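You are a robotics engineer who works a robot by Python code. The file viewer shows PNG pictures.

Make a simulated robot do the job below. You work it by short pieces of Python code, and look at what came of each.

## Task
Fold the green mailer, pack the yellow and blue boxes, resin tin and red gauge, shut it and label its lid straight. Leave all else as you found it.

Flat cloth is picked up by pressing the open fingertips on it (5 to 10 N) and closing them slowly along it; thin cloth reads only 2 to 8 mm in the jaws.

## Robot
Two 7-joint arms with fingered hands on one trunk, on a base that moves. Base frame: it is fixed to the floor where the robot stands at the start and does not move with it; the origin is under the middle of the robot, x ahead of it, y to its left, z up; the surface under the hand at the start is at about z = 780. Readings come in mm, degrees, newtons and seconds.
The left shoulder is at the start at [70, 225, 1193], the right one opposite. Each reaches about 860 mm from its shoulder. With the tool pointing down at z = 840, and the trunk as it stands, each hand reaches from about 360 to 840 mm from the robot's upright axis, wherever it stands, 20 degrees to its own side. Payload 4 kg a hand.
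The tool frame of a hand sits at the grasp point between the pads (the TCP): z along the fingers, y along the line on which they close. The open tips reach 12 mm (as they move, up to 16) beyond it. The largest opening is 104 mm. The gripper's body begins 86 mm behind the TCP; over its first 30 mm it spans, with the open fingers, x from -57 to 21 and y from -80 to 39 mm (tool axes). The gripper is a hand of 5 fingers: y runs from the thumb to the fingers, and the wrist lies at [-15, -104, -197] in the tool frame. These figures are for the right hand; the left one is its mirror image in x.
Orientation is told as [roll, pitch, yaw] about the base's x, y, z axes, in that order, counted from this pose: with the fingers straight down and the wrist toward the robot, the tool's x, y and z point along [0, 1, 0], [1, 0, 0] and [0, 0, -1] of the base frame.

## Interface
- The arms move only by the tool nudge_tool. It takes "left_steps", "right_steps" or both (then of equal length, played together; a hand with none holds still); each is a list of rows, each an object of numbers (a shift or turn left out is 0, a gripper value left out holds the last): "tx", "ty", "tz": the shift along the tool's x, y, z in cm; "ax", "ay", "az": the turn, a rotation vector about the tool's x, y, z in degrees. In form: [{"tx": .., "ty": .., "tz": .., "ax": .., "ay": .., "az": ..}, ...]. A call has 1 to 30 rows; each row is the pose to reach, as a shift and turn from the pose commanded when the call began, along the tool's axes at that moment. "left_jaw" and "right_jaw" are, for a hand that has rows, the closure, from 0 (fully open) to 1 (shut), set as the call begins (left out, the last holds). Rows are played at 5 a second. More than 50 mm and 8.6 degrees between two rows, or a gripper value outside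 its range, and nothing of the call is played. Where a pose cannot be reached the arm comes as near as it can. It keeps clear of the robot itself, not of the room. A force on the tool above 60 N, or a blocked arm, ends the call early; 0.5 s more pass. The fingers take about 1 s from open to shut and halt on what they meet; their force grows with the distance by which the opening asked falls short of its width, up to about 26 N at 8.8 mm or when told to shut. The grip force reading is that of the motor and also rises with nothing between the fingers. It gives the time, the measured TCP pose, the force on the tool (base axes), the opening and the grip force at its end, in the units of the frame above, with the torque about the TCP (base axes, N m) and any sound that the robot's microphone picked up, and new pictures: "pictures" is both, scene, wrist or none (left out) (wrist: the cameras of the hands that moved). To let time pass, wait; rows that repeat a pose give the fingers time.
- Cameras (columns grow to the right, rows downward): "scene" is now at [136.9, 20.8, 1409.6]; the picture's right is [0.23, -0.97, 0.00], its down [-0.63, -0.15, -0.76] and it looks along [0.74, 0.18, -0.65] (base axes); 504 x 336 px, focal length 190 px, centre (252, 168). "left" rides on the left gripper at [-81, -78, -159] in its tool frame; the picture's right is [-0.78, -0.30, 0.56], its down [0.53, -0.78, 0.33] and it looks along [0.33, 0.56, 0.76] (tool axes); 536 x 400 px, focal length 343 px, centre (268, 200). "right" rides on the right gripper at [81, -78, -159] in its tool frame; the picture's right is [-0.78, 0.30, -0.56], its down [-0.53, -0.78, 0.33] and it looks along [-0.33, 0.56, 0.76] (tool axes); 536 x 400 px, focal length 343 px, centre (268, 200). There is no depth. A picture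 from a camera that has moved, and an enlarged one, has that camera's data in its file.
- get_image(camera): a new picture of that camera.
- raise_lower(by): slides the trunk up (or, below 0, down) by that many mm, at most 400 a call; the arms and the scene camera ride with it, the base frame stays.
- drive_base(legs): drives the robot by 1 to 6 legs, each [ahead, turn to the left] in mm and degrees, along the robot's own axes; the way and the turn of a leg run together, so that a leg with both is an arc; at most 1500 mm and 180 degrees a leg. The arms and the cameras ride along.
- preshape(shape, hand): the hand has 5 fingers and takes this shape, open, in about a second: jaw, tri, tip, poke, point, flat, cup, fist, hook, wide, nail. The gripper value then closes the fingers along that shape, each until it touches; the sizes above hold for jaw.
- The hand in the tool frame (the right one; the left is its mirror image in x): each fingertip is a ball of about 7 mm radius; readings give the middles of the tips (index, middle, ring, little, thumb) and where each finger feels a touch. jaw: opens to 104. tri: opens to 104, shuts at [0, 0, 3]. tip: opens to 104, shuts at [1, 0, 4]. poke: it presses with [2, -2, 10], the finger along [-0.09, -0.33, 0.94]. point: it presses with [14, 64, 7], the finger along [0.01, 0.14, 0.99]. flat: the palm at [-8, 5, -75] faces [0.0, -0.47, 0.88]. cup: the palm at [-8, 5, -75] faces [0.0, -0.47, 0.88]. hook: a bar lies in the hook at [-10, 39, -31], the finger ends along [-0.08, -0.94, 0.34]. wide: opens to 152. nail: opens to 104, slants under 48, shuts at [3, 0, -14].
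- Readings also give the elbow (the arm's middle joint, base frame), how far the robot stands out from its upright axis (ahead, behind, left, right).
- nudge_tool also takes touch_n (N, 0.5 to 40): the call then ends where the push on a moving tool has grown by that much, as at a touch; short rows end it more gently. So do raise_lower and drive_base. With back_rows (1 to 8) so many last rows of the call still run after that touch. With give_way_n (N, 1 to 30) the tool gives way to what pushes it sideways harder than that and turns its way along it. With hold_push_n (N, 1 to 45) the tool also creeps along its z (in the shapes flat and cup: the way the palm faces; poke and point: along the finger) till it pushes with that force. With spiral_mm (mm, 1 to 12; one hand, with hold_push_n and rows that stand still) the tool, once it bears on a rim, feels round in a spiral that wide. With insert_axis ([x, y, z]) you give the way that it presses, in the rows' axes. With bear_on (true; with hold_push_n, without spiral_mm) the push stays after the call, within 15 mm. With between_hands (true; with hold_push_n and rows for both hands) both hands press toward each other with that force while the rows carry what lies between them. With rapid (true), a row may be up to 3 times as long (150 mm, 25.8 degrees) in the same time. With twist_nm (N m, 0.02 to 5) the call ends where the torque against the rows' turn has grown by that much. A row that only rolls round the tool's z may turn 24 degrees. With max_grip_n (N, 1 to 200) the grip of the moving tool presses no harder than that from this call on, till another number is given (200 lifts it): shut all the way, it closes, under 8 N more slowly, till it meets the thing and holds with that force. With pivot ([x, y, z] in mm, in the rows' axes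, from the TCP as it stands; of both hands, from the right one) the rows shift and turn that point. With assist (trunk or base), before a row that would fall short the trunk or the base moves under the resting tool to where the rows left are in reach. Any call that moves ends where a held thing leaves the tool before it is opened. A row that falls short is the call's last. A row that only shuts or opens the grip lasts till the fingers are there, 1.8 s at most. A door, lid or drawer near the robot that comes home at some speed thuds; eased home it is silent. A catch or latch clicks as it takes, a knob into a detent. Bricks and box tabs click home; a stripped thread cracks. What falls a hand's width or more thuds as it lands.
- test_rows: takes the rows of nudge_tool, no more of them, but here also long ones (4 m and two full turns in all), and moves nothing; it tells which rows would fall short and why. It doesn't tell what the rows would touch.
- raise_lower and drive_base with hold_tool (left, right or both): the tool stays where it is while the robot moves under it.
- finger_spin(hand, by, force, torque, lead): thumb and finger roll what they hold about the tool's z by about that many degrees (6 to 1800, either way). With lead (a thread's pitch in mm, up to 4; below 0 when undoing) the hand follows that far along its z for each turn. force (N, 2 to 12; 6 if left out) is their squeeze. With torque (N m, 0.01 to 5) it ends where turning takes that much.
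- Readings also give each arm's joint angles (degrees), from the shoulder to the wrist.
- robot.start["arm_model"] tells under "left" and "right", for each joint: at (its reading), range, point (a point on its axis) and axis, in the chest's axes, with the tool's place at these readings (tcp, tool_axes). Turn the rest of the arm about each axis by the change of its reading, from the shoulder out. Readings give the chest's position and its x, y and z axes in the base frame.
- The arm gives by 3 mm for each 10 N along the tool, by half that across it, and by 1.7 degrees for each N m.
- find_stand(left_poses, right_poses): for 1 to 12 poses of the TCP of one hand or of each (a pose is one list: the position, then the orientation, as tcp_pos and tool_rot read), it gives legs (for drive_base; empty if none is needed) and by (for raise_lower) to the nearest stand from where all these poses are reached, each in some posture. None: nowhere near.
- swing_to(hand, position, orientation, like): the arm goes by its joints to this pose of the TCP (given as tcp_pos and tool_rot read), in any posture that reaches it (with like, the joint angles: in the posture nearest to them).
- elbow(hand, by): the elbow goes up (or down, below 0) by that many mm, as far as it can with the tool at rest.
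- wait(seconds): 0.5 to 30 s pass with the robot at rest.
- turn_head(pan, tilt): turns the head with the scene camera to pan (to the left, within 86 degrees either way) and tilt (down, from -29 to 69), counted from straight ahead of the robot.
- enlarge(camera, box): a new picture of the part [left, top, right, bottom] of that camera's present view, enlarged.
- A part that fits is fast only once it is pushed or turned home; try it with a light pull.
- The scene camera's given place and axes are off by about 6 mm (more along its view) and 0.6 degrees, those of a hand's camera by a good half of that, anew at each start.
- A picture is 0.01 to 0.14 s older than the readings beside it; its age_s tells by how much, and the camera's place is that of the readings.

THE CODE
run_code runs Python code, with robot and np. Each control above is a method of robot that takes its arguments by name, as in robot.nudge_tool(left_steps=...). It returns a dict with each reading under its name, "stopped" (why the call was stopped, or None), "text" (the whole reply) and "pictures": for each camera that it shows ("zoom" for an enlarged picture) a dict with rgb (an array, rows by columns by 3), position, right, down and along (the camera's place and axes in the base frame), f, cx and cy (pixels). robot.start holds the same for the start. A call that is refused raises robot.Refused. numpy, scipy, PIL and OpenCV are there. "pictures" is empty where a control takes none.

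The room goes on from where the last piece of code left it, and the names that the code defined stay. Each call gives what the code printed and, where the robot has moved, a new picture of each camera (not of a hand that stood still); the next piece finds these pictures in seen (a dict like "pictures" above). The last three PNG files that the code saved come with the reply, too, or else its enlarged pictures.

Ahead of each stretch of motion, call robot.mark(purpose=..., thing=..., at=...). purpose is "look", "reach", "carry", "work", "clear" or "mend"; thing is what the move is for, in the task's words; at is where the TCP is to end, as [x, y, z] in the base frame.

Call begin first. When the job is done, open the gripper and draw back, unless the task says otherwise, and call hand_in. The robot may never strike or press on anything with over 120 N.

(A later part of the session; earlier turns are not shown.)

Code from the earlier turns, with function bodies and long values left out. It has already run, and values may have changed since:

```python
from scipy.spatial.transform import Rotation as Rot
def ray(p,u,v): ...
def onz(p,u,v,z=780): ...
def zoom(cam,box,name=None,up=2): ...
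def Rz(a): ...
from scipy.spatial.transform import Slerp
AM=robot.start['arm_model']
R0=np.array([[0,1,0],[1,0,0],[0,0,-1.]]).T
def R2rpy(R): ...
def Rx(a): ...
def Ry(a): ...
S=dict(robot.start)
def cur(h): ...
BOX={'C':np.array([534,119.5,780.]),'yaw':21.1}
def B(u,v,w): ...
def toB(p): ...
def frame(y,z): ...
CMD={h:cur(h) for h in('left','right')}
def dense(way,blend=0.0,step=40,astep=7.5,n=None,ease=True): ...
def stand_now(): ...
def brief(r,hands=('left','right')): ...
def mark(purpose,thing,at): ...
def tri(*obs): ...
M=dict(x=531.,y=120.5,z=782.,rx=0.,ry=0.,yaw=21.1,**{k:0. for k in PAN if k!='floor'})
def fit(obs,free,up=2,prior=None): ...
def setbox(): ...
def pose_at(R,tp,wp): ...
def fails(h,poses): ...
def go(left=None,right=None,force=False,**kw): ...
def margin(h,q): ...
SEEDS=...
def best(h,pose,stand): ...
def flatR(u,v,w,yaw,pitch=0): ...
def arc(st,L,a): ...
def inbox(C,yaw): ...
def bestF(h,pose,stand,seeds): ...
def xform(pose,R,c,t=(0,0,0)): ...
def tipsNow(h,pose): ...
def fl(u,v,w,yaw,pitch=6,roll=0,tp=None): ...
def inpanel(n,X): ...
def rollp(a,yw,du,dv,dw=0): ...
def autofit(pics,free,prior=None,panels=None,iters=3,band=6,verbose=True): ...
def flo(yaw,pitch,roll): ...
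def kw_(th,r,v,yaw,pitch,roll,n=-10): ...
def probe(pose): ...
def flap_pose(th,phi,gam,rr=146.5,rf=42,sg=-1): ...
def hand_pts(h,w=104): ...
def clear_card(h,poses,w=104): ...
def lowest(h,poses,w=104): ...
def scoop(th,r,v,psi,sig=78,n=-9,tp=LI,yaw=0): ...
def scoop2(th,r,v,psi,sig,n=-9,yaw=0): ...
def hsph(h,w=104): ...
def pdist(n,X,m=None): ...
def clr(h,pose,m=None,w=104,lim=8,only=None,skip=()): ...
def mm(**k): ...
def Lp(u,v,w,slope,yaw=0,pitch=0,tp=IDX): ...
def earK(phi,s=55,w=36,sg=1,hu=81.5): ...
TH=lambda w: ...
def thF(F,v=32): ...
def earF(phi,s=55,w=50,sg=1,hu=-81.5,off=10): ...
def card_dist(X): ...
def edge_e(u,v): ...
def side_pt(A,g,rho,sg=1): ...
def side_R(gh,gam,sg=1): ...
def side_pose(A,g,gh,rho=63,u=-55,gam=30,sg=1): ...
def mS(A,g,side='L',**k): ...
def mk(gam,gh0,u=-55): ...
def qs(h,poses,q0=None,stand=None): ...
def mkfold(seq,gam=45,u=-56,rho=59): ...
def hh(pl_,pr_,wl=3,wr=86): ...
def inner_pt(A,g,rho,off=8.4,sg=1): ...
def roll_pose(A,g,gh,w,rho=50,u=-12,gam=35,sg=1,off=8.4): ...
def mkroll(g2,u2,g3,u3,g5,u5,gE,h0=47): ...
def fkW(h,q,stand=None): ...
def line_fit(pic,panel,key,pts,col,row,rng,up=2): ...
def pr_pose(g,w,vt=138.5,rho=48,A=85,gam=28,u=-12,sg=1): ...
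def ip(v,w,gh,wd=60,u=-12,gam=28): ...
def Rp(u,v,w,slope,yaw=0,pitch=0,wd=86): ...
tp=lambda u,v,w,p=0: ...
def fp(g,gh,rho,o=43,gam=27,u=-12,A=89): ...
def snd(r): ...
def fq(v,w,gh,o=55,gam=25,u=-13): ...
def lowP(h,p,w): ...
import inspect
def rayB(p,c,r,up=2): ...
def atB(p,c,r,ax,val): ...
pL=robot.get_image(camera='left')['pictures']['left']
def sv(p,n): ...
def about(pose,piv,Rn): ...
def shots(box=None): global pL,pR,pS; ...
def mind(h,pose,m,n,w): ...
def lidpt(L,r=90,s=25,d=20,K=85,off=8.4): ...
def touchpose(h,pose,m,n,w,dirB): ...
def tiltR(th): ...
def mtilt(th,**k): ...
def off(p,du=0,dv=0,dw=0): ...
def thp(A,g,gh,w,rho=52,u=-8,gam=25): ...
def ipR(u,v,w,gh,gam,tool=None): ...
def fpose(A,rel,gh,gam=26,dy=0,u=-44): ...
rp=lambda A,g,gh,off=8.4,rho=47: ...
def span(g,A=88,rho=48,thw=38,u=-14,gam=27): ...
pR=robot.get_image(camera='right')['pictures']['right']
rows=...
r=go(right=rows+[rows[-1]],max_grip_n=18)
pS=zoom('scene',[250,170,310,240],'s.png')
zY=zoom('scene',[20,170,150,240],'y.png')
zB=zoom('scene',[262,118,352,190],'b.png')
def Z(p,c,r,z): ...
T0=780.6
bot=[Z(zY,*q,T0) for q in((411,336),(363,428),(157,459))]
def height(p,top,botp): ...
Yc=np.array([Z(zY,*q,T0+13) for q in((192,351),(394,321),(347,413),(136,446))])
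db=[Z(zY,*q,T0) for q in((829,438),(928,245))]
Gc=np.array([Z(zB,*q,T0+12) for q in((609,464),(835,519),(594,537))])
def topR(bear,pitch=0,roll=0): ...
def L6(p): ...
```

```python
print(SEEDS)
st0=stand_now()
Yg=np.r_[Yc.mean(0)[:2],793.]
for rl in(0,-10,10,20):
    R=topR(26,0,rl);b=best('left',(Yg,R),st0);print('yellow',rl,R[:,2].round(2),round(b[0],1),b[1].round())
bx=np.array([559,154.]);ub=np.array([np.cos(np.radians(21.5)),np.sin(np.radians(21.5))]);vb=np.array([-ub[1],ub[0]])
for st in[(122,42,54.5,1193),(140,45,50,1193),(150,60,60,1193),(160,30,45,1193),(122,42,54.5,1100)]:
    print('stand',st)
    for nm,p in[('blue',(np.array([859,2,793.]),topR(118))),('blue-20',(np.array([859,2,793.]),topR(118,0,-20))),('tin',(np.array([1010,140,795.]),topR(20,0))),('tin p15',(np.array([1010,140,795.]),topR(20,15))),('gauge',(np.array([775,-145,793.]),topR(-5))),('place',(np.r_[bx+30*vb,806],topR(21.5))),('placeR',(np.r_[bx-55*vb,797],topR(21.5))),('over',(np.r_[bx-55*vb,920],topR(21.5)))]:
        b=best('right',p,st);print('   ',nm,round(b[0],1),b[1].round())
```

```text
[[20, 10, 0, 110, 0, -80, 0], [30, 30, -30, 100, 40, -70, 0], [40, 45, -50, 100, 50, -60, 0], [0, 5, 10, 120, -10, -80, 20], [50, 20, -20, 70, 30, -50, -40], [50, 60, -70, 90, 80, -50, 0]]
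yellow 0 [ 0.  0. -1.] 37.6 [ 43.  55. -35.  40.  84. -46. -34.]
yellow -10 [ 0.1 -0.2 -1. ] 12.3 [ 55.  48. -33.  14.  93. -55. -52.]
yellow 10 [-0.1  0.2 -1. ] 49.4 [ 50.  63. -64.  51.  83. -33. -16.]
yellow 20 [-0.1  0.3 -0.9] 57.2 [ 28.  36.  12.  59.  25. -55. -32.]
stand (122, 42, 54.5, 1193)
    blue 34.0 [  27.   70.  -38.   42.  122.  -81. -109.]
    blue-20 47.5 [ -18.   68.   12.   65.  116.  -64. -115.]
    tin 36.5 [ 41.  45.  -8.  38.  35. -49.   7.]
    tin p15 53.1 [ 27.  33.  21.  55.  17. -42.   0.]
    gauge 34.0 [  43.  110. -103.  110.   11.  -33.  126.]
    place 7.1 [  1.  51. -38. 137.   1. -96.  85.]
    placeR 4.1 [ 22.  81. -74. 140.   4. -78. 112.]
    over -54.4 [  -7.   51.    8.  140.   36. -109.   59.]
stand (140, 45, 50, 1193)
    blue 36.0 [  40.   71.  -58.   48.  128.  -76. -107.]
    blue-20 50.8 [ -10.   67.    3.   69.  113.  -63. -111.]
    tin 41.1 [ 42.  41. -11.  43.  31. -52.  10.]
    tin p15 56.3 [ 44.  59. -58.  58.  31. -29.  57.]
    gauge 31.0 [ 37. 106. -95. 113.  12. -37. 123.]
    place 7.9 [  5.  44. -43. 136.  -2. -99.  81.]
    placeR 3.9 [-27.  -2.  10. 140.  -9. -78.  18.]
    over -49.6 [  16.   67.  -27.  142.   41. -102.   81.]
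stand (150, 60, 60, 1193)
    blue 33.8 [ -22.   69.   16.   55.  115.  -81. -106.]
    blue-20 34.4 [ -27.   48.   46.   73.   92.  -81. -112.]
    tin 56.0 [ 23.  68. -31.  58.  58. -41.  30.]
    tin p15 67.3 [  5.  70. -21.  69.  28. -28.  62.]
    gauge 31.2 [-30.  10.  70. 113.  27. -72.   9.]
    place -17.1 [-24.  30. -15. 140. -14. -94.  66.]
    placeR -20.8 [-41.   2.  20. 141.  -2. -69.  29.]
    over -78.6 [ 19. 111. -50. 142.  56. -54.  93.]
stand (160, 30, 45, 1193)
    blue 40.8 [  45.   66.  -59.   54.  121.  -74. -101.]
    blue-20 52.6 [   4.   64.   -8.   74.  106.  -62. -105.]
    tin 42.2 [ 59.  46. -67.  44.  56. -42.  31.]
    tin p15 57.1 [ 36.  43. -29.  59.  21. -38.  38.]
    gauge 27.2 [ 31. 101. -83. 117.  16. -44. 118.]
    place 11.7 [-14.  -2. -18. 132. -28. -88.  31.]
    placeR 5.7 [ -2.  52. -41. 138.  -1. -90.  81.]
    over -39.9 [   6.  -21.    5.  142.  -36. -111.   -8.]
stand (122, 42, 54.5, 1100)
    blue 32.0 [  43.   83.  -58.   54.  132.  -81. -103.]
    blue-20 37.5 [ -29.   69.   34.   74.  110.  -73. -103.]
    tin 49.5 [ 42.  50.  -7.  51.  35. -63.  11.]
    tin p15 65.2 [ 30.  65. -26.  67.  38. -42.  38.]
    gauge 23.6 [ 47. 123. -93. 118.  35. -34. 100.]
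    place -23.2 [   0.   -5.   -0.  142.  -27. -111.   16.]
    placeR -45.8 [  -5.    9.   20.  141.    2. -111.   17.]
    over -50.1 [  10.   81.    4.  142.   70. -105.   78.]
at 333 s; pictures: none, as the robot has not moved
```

```python
setbox()
cl,cr=cur('left'),cur('right')
prof=[(0,0.5),(5,3),(18,4),(37,4),(50,3),(55,0.5),(55,-1.5)]
mark('carry','green mailer',off(cr,55,0,0)[0])
r=go(left=[off(cl,d,0,z) for d,z in prof],right=[off(cr,d,0,z) for d,z in prof],max_grip_n=18);print(snd(r))
shots()
```

```text
t 334.8 stopped: None
   left_force: [1.5, 1.3, 3.4]
   left_wrist_torque: [-0.09, 0.14, -0.04]
   left_grip_width: 14.0
   left_grasp_force: 18.0
   left_fingertips: [[-5.9, 18.2, 2.5], [10.8, 23.0, 2.7], [27.7, 25.3, -0.3], [41.3, 27.7, -11.8], [3.7, 0.8, 0.7]]
   left_touch: [[-5.3, 14.6, 5.7], [11.7, 18.2, 3.1], [28.5, 21.0, 1.9], [42.2, 23.0, -11.6], [1.9, 5.9, 1.0]]
   left_joint angles: [10.9, 21.0, -31.8, 110.7, 29.0, -58.1, -53.0]
   right_force: [-1.4, -2.8, 9.7]
   right_wrist_torque: [0.0, -0.02, 0.05]
   right_grip_width: 10.3
   right_grasp_force: 18.2
   right_fingertips: [[5.9, 8.1, 2.3], [-10.9, 7.8, 1.1], [-26.8, 9.2, -0.6], [-42.1, 11.1, -11.6], [0.9, -10.6, 1.9]]
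   right_touch: [[5.7, 3.7, 2.9], [-10.8, 2.7, 1.2], -, -, [1.1, -5.8, 2.2]]
   right_joint angles: [11.5, 35.3, -19.4, 112.2, 56.0, -70.1, -67.5]
   left joints allow a turn about the tool's z of: [230.0, -50.0]
   right joints allow a turn about the tool's z of: [80.0, -210.0]
   left tcpB [ 44.2 132.3  17.2] cmd err [-2.9  0.   4.1] 0.4
   right tcpB [  41.1 -122.2   38.8] cmd err [-1.8 -0.1  2.9] 0.4
[]
at 335 s; pictures: scene, right, left, s.png, r.png, l.png
```

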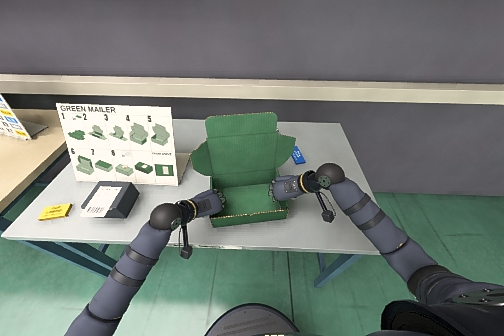

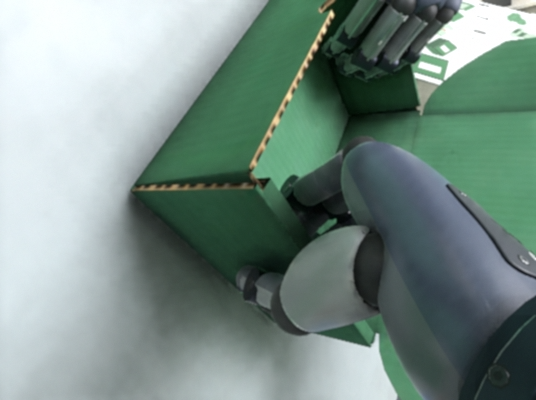

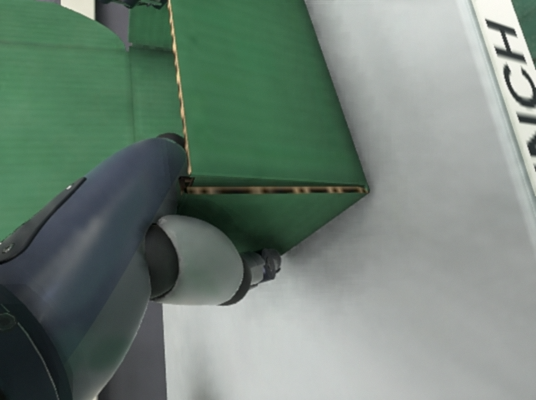

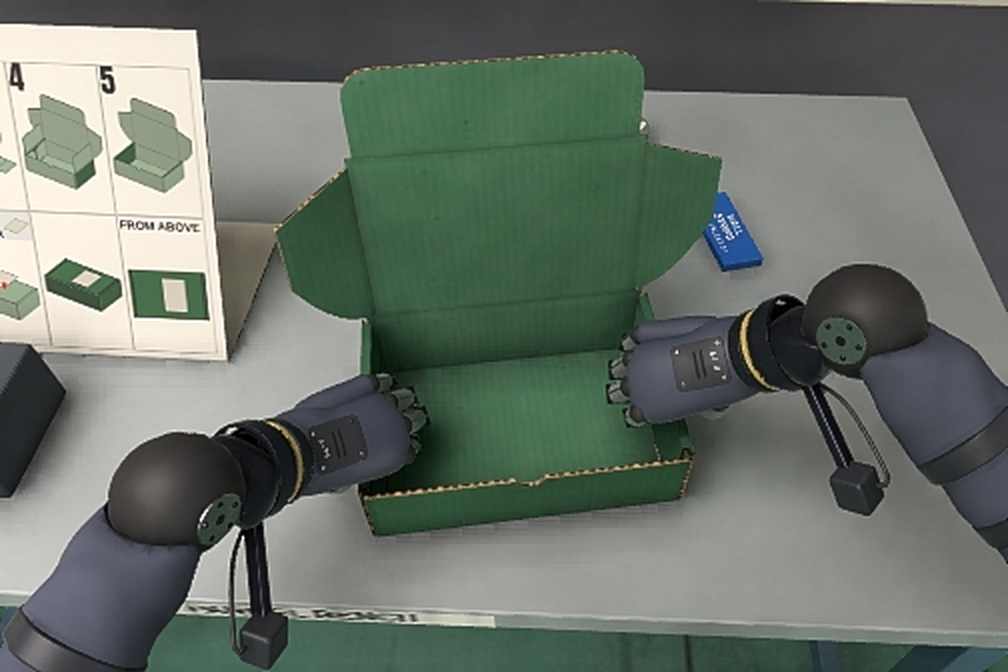

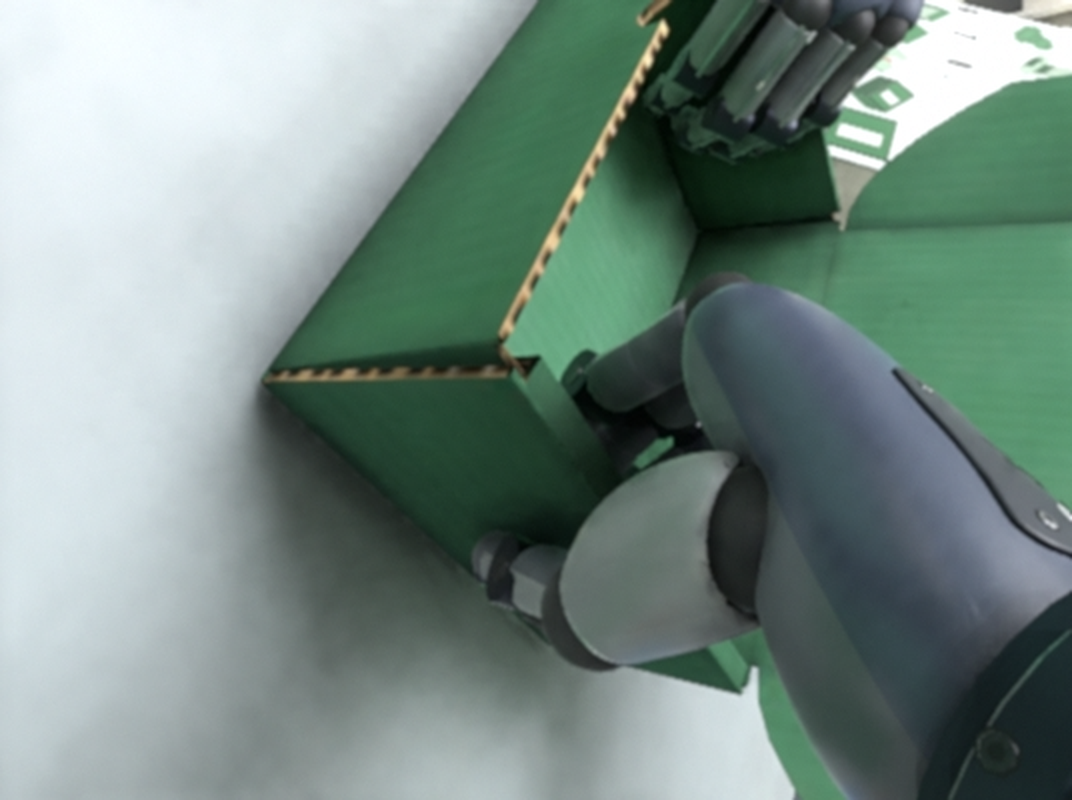

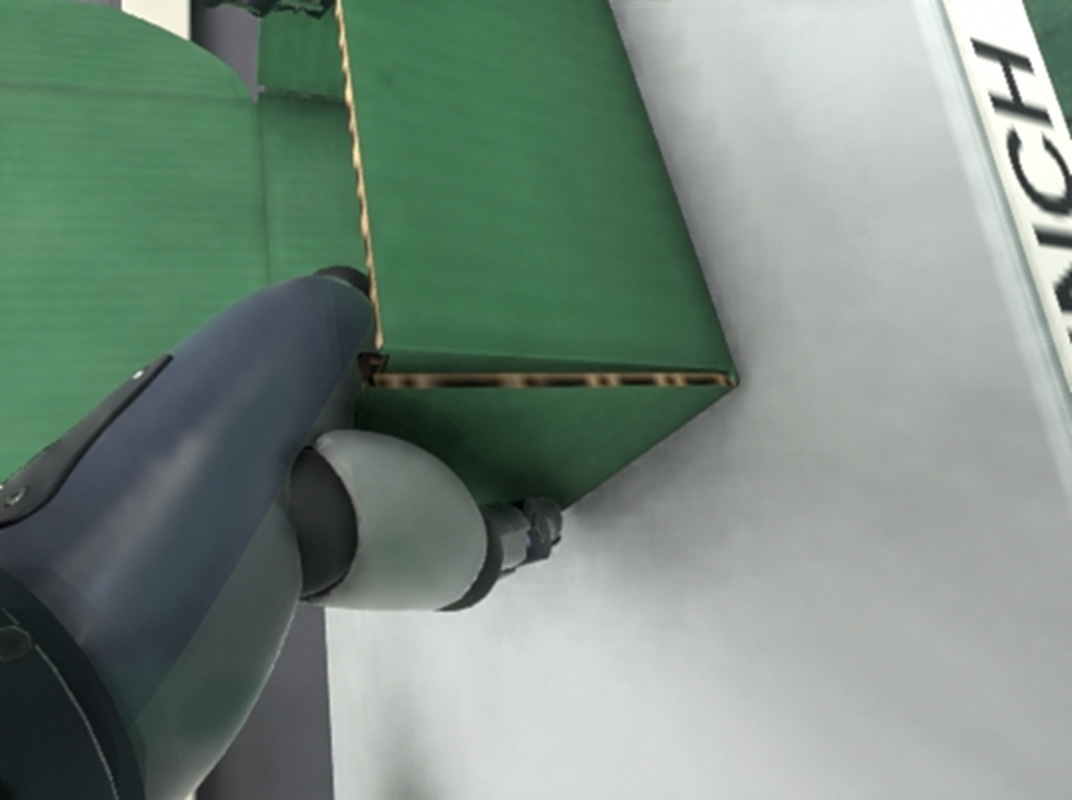

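```python
M.update(x=M['x']+55*ub[0],y=M['y']+55*ub[1])
obs=[(pS,'floor',(-82.5,125.5,-1),374,535),(pS,'F',(-158.5,122,0),363,498),(pS,'F',(-158.5,11,0),516,482),(pS,'F',(-158.5,-122,0),690,460),(pS,'floor',(-82.5,-125.5,-1),682,497),(pS,'K',(158.5,-122,0),645,288),(pS,'lid',(318,-115.5,0),647,136),(pS,'lid',(318,115.5,0),347,158),(pS,'dL',(287.5,183,0),276,229),(pS,'dR',(287.5,-183,0),721,157),(pS,'tuck',(384,-102,0),634,54),
(pR,'floor',(-82.5,-125.5,-1),264,380),(pR,'F',(-158.5,-122,0),505,338),(pR,'floor',(81,117,1.4),697,229),(pL,'floor',(-82.5,125.5,-1),738,380),(pL,'F',(-158.5,122,0),380,348)]
fit(obs,['x','y','yaw','F','K','lid','dL','dR','tuck']);setbox()
cl,cr=CMD['left'],CMD['right']
Yg=np.r_[Yc.mean(0)[:2],T0+12];RY=topR(26)
l1=off(cl,-10,-6,45);l2=off(cl,-28,-4,100)
sl_=Slerp([0,1],Rot.from_matrix([cl[1],RY]))
l3=(np.array([405,470,935.]),sl_(0.45).as_matrix());l4=(np.array([335,720,925.]),sl_(0.92).as_matrix());l5=(Yg+[0,0,75],RY)
Lw=dense([cl,l1,l2,l3,l4,l5],step=46,blend=0.5,astep=8)
# the right hand parks where the later turn of the base will bring it over the blue box
ST2=(130.0,42.0,54.5);ST1=tuple(S['robot x, y, heading'])
def ride(p,a,b):
    D=Rz(b[2]-a[2]);return np.r_[b[:2],0]+D@(p[0]-np.r_[a[:2],0]),D@p[1]
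RB=topR(117.8,0,-8);Bg=np.array([859.,2,T0+12]);Bpre=(Bg+[-15,-40,110],RB);Rpark=ride(Bpre,ST2,ST1);print(Rpark[0].round(),RB[:,2].round(2))
r1=off(cr,-8,3,35);r2=off(cr,-20,0,72)
Rw=dense([cr,r1,r2,(np.array([600,-150,925.]),Slerp([0,1],Rot.from_matrix([cr[1],Rpark[1]]))(0.4).as_matrix()),Rpark],step=40,blend=0.5)
print(len(Lw),len(Rw),fails('left',Lw),fails('right',Rw))
for p in Lw[:7]: print(toB(p[0]).round(),clr('left',p,w=40,lim=10))
for p in Rw[:6]: print(toB(p[0]).round(),clr('right',p,w=40,lim=10))
print(clear_card('left',Lw));o,w=qs('left',Lw);print(o.round()[::3]);o,w=qs('right',Rw);print(o.round()[::4])
```

```text
{'x': 557.5, 'y': 152.8, 'yaw': 22.1, 'F': 84.0, 'K': 85.5, 'lid': -3.0, 'dL': 36.0, 'dR': -7.0, 'tuck': -2.8} res mm [4.1 3.6 1.5 1.2 3.  3.6 0.9 0.9 0.1 1.  0.1 1.3 3.2 4.5 3.8 1. ]
[ 654. -428.  903.] [ 0.1  0.1 -1. ]
17 15 None None
[-10. 130.  34.] eKL:L 5(146,187) oL:L 7(22,195) sL:L1 3(18,222) iL:L 1(22,218)
[-21. 127.  76.] sL:M 7(-3,225) iL:M 7(-3,210)
[-31. 137. 111.] 
[-30. 176. 122.] 
[-28. 219. 130.] 
[-26. 261. 138.] 
[-24. 304. 146.] 
[ -16. -120.   55.] 
[ -27. -121.   92.] 
[ -37. -143.  112.] 
[ -46. -179.  120.] 
[ -55. -216.  128.] 
[ -64. -253.  135.] 
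[155, 178, 198, 196, 166, 147, 143, 150, 152, 153, 154, 156, 157, 156, 140, 119, 109]
[[ 12.  21. -31. 113.  28. -62. -51.]
 [ 14.  24. -22. 128.  32. -77. -41.]
 [ 10.  31.  -2. 127.  42. -81. -31.]
 [ 10.  36.  13. 115.  48. -83. -26.]
 [ 17.  40.  20.  95.  48. -84. -24.]
 [ 33.  43.  14.  60.  45. -74. -31.]]
[[ 12.  36. -19. 115.  56. -72. -65.]
 [  4.  49.   1. 123.  74. -78. -62.]
 [-14.  55.  29. 110.  90. -85. -74.]
 [-16.  60.  39.  83.  95. -94. -89.]]
at 335 s; pictures: scene
```

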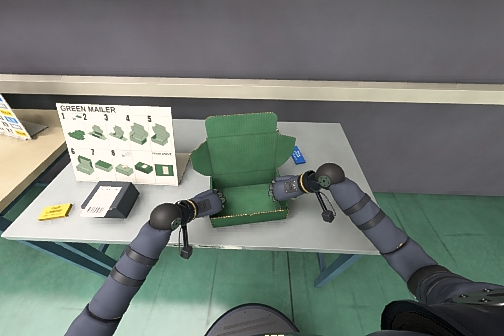

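```python
mark('reach','yellow box',Lw[-1][0])
r=go(left=[off(cl,0,0,4)]+Lw,right=[off(cr,0,0,3)]+Rw,lj=0.3,rj=0.38);print(snd(r))
shots()
```

```text
t 339.6 stopped: None
   left_force: [0.2, 0.4, 0.4]
   left_wrist_torque: [-0.01, 0.02, -0.06]
   left_grip_width: 73.1
   left_grasp_force: 0.2
   left_fingertips: [[-5.9, 44.2, 3.4], [11.5, 44.2, 4.5], [27.9, 44.1, 0.5], [41.9, 43.8, -12.4], [-0.2, -44.2, 2.8]]
   left_joint angles: [37.7, 43.5, 12.2, 51.7, 44.5, -71.0, -34.3]
   right_force: [-0.7, -0.6, 0.5]
   right_wrist_torque: [0.03, 0.0, 0.0]
   right_grip_width: 63.9
   right_grasp_force: 0.0
   right_fingertips: [[5.7, 38.4, 3.3], [-11.4, 38.3, 3.9], [-26.9, 40.2, -0.1], [-41.8, 41.9, -11.8], [0.2, -40.2, 2.7]]
   right_joint angles: [-12.3, 63.0, 38.0, 69.1, 93.8, -98.0, -95.3]
   left joints allow a turn about the tool's z of: [20.0, -110.0]
   right joints allow a turn about the tool's z of: [320.0, -90.0]
   left tcpB [ 46.1 687.8  86.3] cmd err [-2.4 -0.5 -0.7] 0.4
   right tcpB [-129.5 -573.8  122.5] cmd err [-0.1  0.7  0.5] 0.7
[]
at 340 s; pictures: scene, right, left, s.png, r.png, l.png
```

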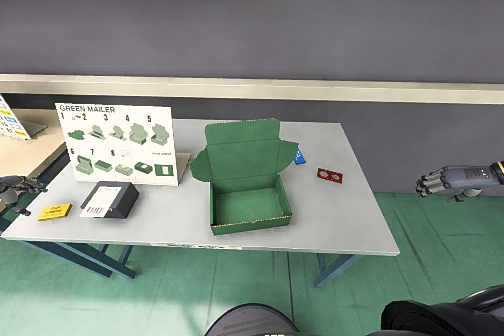

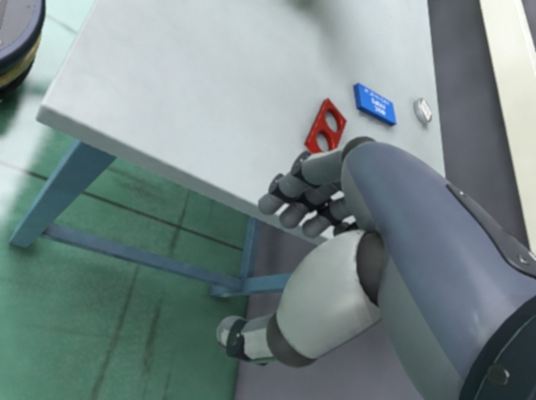

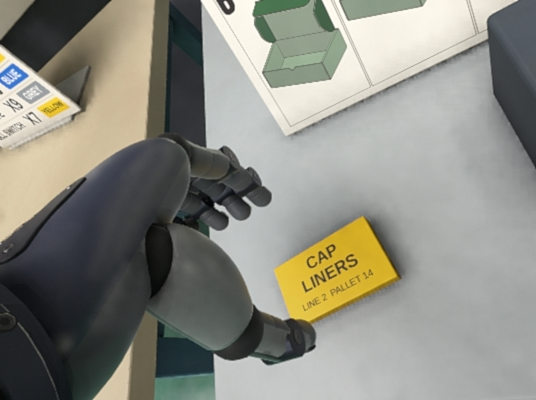

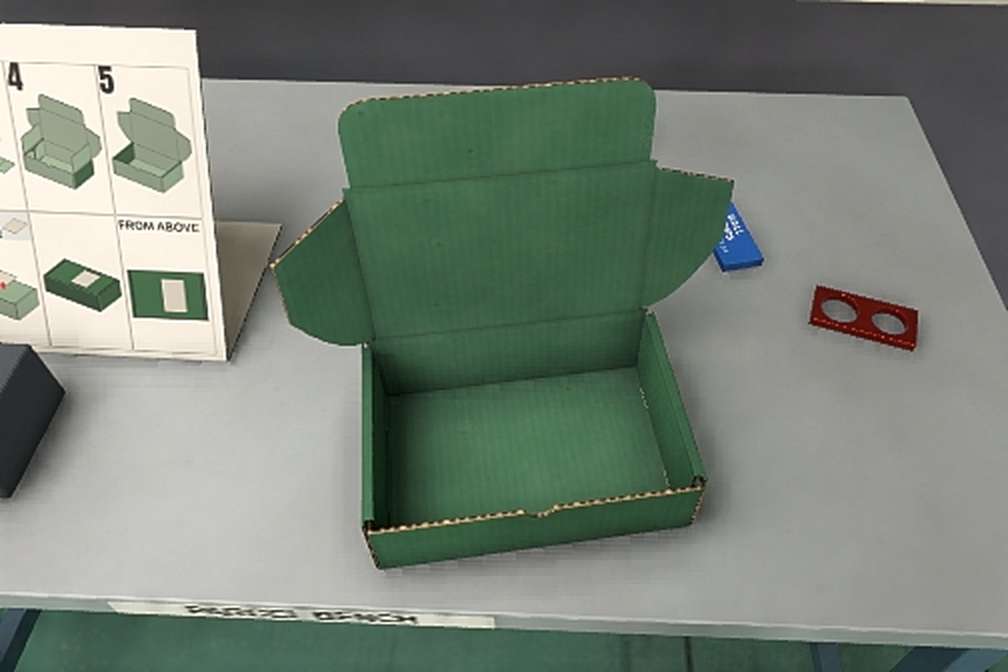

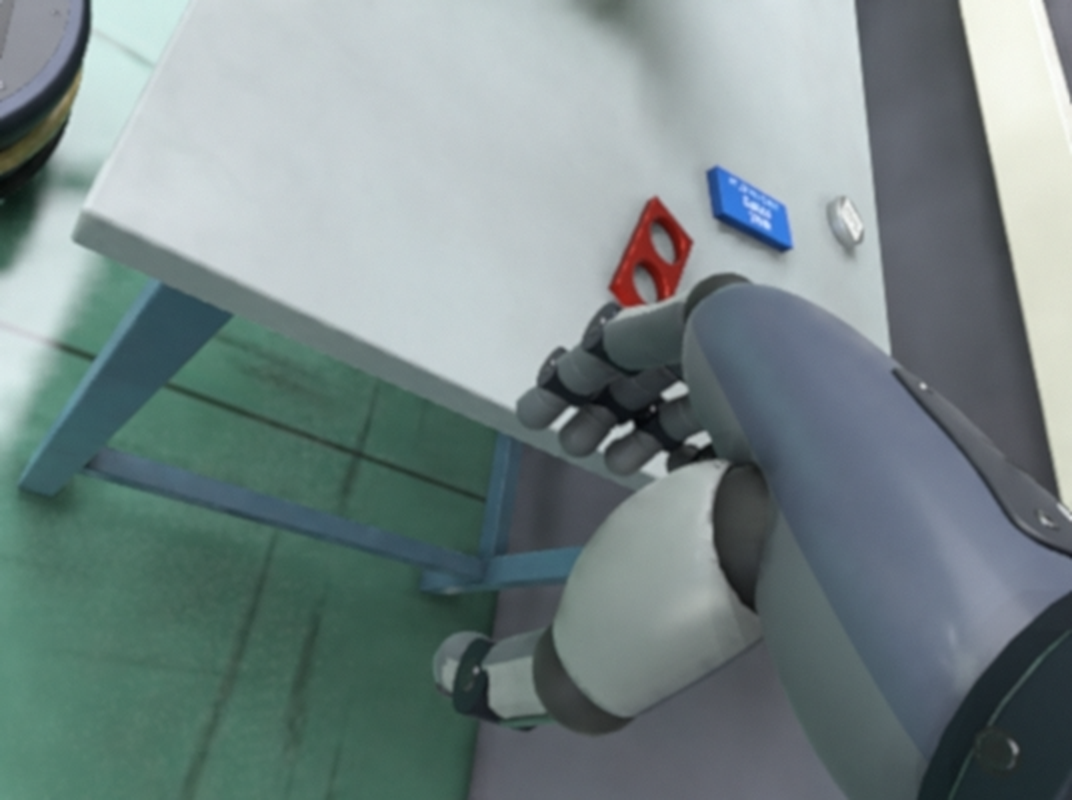

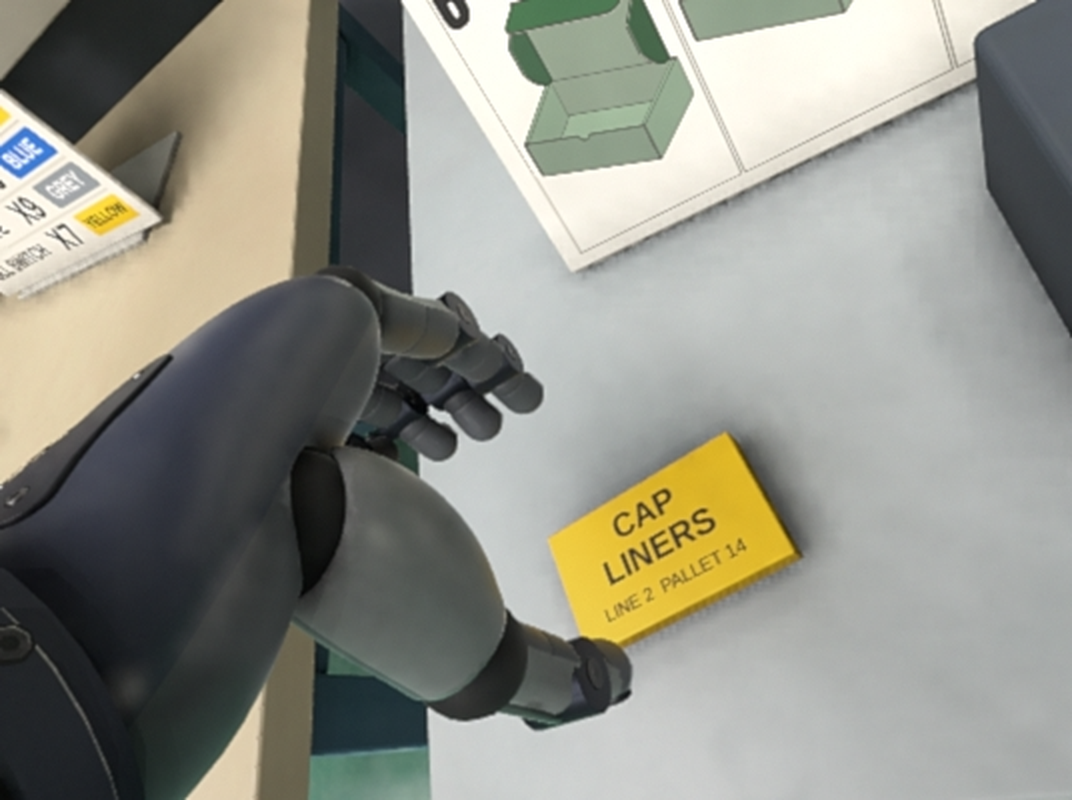

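```python
obs=[(pS,'floor',(-82.5,125.5,-1),379,569),(pS,'F',(-158.5,122,0),368,533),(pS,'F',(-158.5,11,0),521,514),(pS,'F',(-158.5,-122,0),700,488),(pS,'floor',(-82.5,-125.5,-1),693,524),(pS,'K',(158.5,-122,0),648,308),(pS,'lid',(318,-115.5,0),655,160),(pS,'lid',(318,115.5,0),345,188),(pS,'dL',(287.5,183,0),273,266),(pS,'dR',(287.5,-183,0),733,181),(pS,'tuck',(384,-102,0),645,81),(pS,'floor',(80,-117,1.4),636,366),(pS,'floor',(80,117,1.4),386,395)]
fit(obs,['x','y','yaw','F','K','lid','dL','dR','tuck']);setbox()
Y2=np.array([Z(pL,*q,T0+12) for q in((548,538),(726,432),(797,552))]);print(Y2.round(1),(Y2[0]+Y2[2])/2,np.degrees(np.arctan2(*(Y2[0]-Y2[1])[1::-1])),np.degrees(np.arctan2(*(Y2[1]-Y2[2])[1::-1])),np.linalg.norm(Y2[0]-Y2[1]),np.linalg.norm(Y2[2]-Y2[1]))
for a,b in(((548,538),(192,351)),((726,432),(394,321)),((797,552),(347,413))): print(tri((pL,a[0]/2,a[1]/2),(zY,b[0]/2,b[1]/2)))
print('tin',Z(pR,847,220,T0+15).round(),'blue',[Z(pR,*q,T0+11).round() for q in((717,166),(785,204),(793,248),(724,213))])
```

```text
{'x': 535.6, 'y': 143.5, 'yaw': 22.8, 'F': 83.8, 'K': 85.7, 'lid': 0.0, 'dL': 38.5, 'dR': -4.4, 'tuck': -1.0} res mm [1.2 0.8 2.2 1.4 3.7 1.6 0.5 1.1 0.3 0.7 0.2 1.  1.3]
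[[353.  853.5 792.6]
 [388.8 779.1 792.6]
 [345.2 756.9 792.6]] [349.1 805.2 792.6] 115.72343645897986 26.95545197779948 82.6128398762477 48.91874821588613
(array([347.8, 847.3, 801.9]), [np.float64(3.3), np.float64(3.3)])
(array([384.7, 777. , 797.7]), [np.float64(2.3), np.float64(2.3)])
(array([341.6, 756.1, 796.7]), [np.float64(2.9), np.float64(2.9)])
tin [1001.  120.  796.] blue [array([805.,  -6., 792.]), array([900.,  44., 792.]), array([919.,   3., 792.]), array([823., -46., 792.])]
at 340 s; pictures: none, as the robot has not moved
```

```python
Yg=np.array([347.0,804.5,T0+12.5]);RY=topR(26.5)
dn=[(Yg+[0,0,z],RY) for z in(58,36,18,6,0)]
mark('reach','yellow box',Yg)
r=go(left=dn);
r=go(left=[dn[-1]],lj=1,max_grip_n=10)
pL=robot.get_image(camera='left')['pictures']['left'];sv(pL,'l.png')
```

```text
t 341.1 stopped: None
   left_force: [0.5, -0.3, 0.9]
   left_wrist_torque: [0.02, -0.08, -0.03]
   left_grip_width: 73.0
   left_grasp_force: 0.0
   left_fingertips: [[-5.9, 44.2, 3.4], [10.6, 43.9, 2.8], [27.9, 44.1, 0.5], [41.9, 43.8, -12.4], [-0.2, -44.2, 2.8]]
   left_touch: [-, [7.6, 43.5, 12.3], -, -, -]
   left_joint angles: [36.7, 39.9, 12.1, 42.4, 44.9, -61.1, -39.9]
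   left joints allow a turn about the tool's z of: [20.0, -100.0]
   left tcpB [ 82.1 680.3  10.4] cmd err [-0.4 -2.1 -2.1] 0.4
t 342.6 stopped: None
   left_force: [-0.3, -0.1, 1.6]
   left_mean force: [0.17, 0.18, 0.72]
   left_wrist_torque: [0.04, 0.0, 0.03]
   left_grip_width: 46.9
   left_grasp_force: 10.3
   left_fingertips: [[-6.2, 28.8, 4.9], [11.0, 29.1, 4.2], [27.3, 28.8, -0.2], [42.0, 43.8, -13.3], [0.5, -34.0, 3.0]]
   left_touch: [[-5.8, 23.5, 4.3], [9.2, 25.6, 8.6], [27.3, 22.0, -1.0], -, [-0.2, -27.1, 2.9]]
   left_joint angles: [36.7, 39.9, 12.1, 42.4, 44.8, -61.1, -39.9]
   left joints allow a turn about the tool's z of: [20.0, -100.0]
   left tcpB [ 82.2 680.   10.8] cmd err [-0.2 -2.4 -1.7] 0.4
at 343 s; pictures: scene, left, l.png
```

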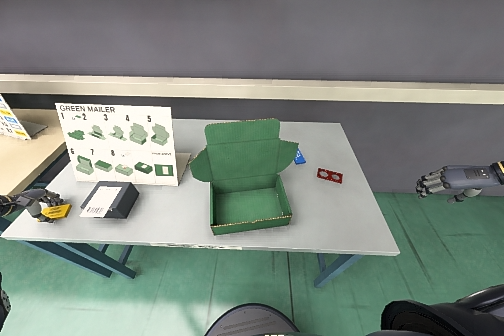

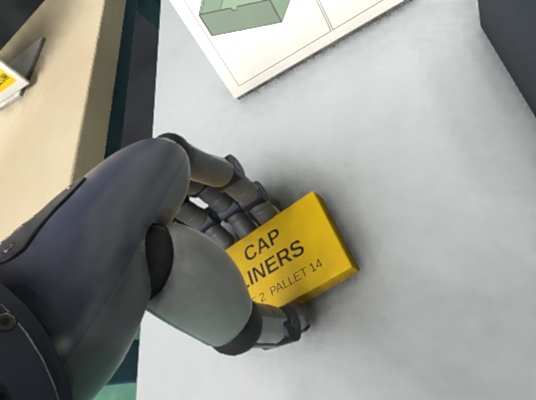

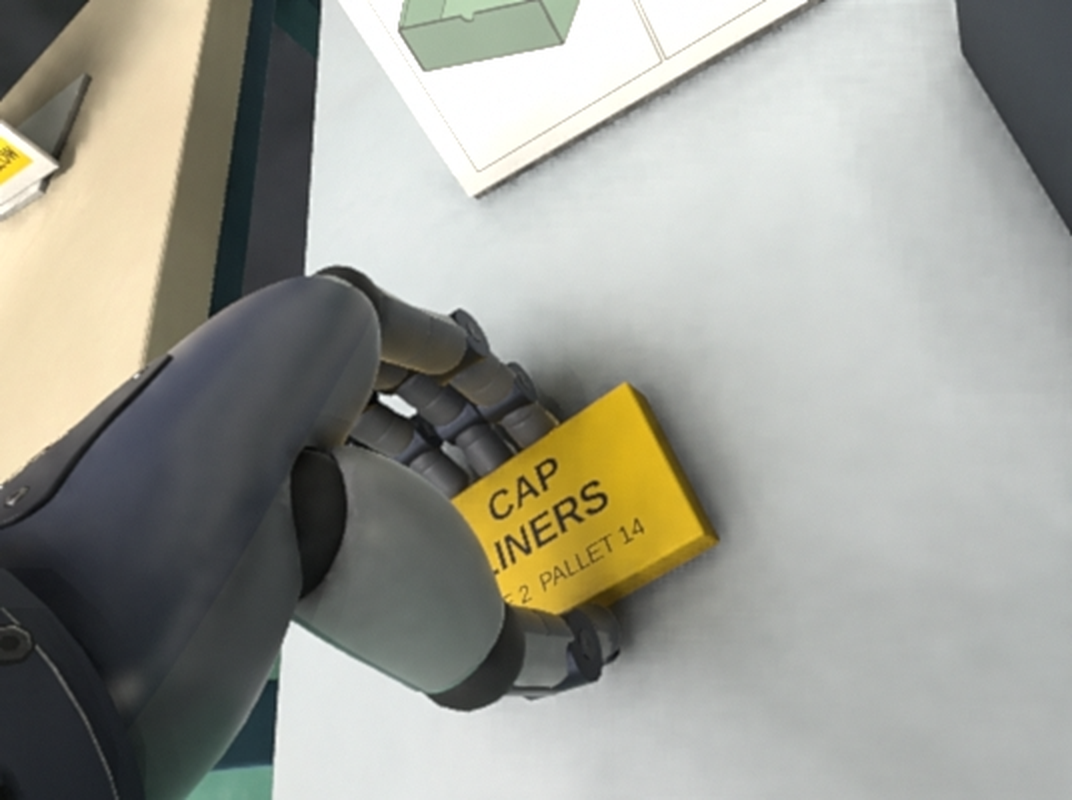

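```python
RP=topR(BOX['yaw']);Yp=(B(4,46,14.0),RP)
c=CMD['left']
way=[c,(c[0]+[0,0,45],c[1]),(np.array([335,760,905.]),c[1]),(np.array([372,600,915.]),topR(25)),(np.array([455,330,905.]),RP),(B(-4,60,112),RP),(B(4,46,70),RP),(B(4,46,26),RP)]
cw=dense(way,step=46,blend=0.5)
k=int(np.argmin([abs(p[0][1]-590) for p in cw]));print(k,len(cw),fails('left',cw))
for p in cw[-8:]+[Yp]: print(toB(p[0]).round(),clr('left',p,w=62,lim=22))
mark('carry','yellow box',Yp[0])
r=go(left=cw[:k+1],pictures='wrist')
pL=r['pictures']['left'];sv(pL,'l.png');pLab=pL
```

```text
6 19 None
[  4. 261. 126.] 
[ -1. 217. 125.] 
[ -2. 172. 122.] dL:I2 0(233,188)
[ -3. 127. 118.] dL:L2 2(247,192)
[ -4.  83. 114.] 
[-0. 53. 92.] 
[ 4. 46. 48.] sL:L1 21(44,240) iL:L1 21(44,206)
[ 4. 46. 26.] floor:M 12(41,56) sL:L2 19(46,240) iL:L2 19(46,210) table:M 15
[ 4. 46. 14.] floor:M 0(41,56) sL:L2 19(39,241) iL:L2 19(39,208) table:M 3
t 344.6 stopped: None
   left_force: [0.5, -0.1, -0.8]
   left_wrist_torque: [-0.05, 0.04, 0.02]
   left_grip_width: 43.9
   left_grasp_force: 9.9
   left_fingertips: [[-6.3, 27.9, 4.0], [10.6, 27.9, 4.0], [28.2, 28.4, 0.5], [41.6, 39.0, -11.3], [0.4, -31.6, 3.3]]
   left_touch: [[-6.3, 22.7, 3.7], [10.6, 22.8, 3.1], [27.5, 22.1, 0.1], -, [0.4, -26.5, 3.0]]
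   left_joint angles: [16.3, 33.3, 13.8, 106.4, 35.6, -90.8, -1.8]
   left joints allow a turn about the tool's z of: [180.0, -220.0]
   left tcpB [ 26.4 483.3 133.3] cmd err [-0.2 -0.6 -0.5] 0.4
at 345 s; pictures: scene, left, l.png
```

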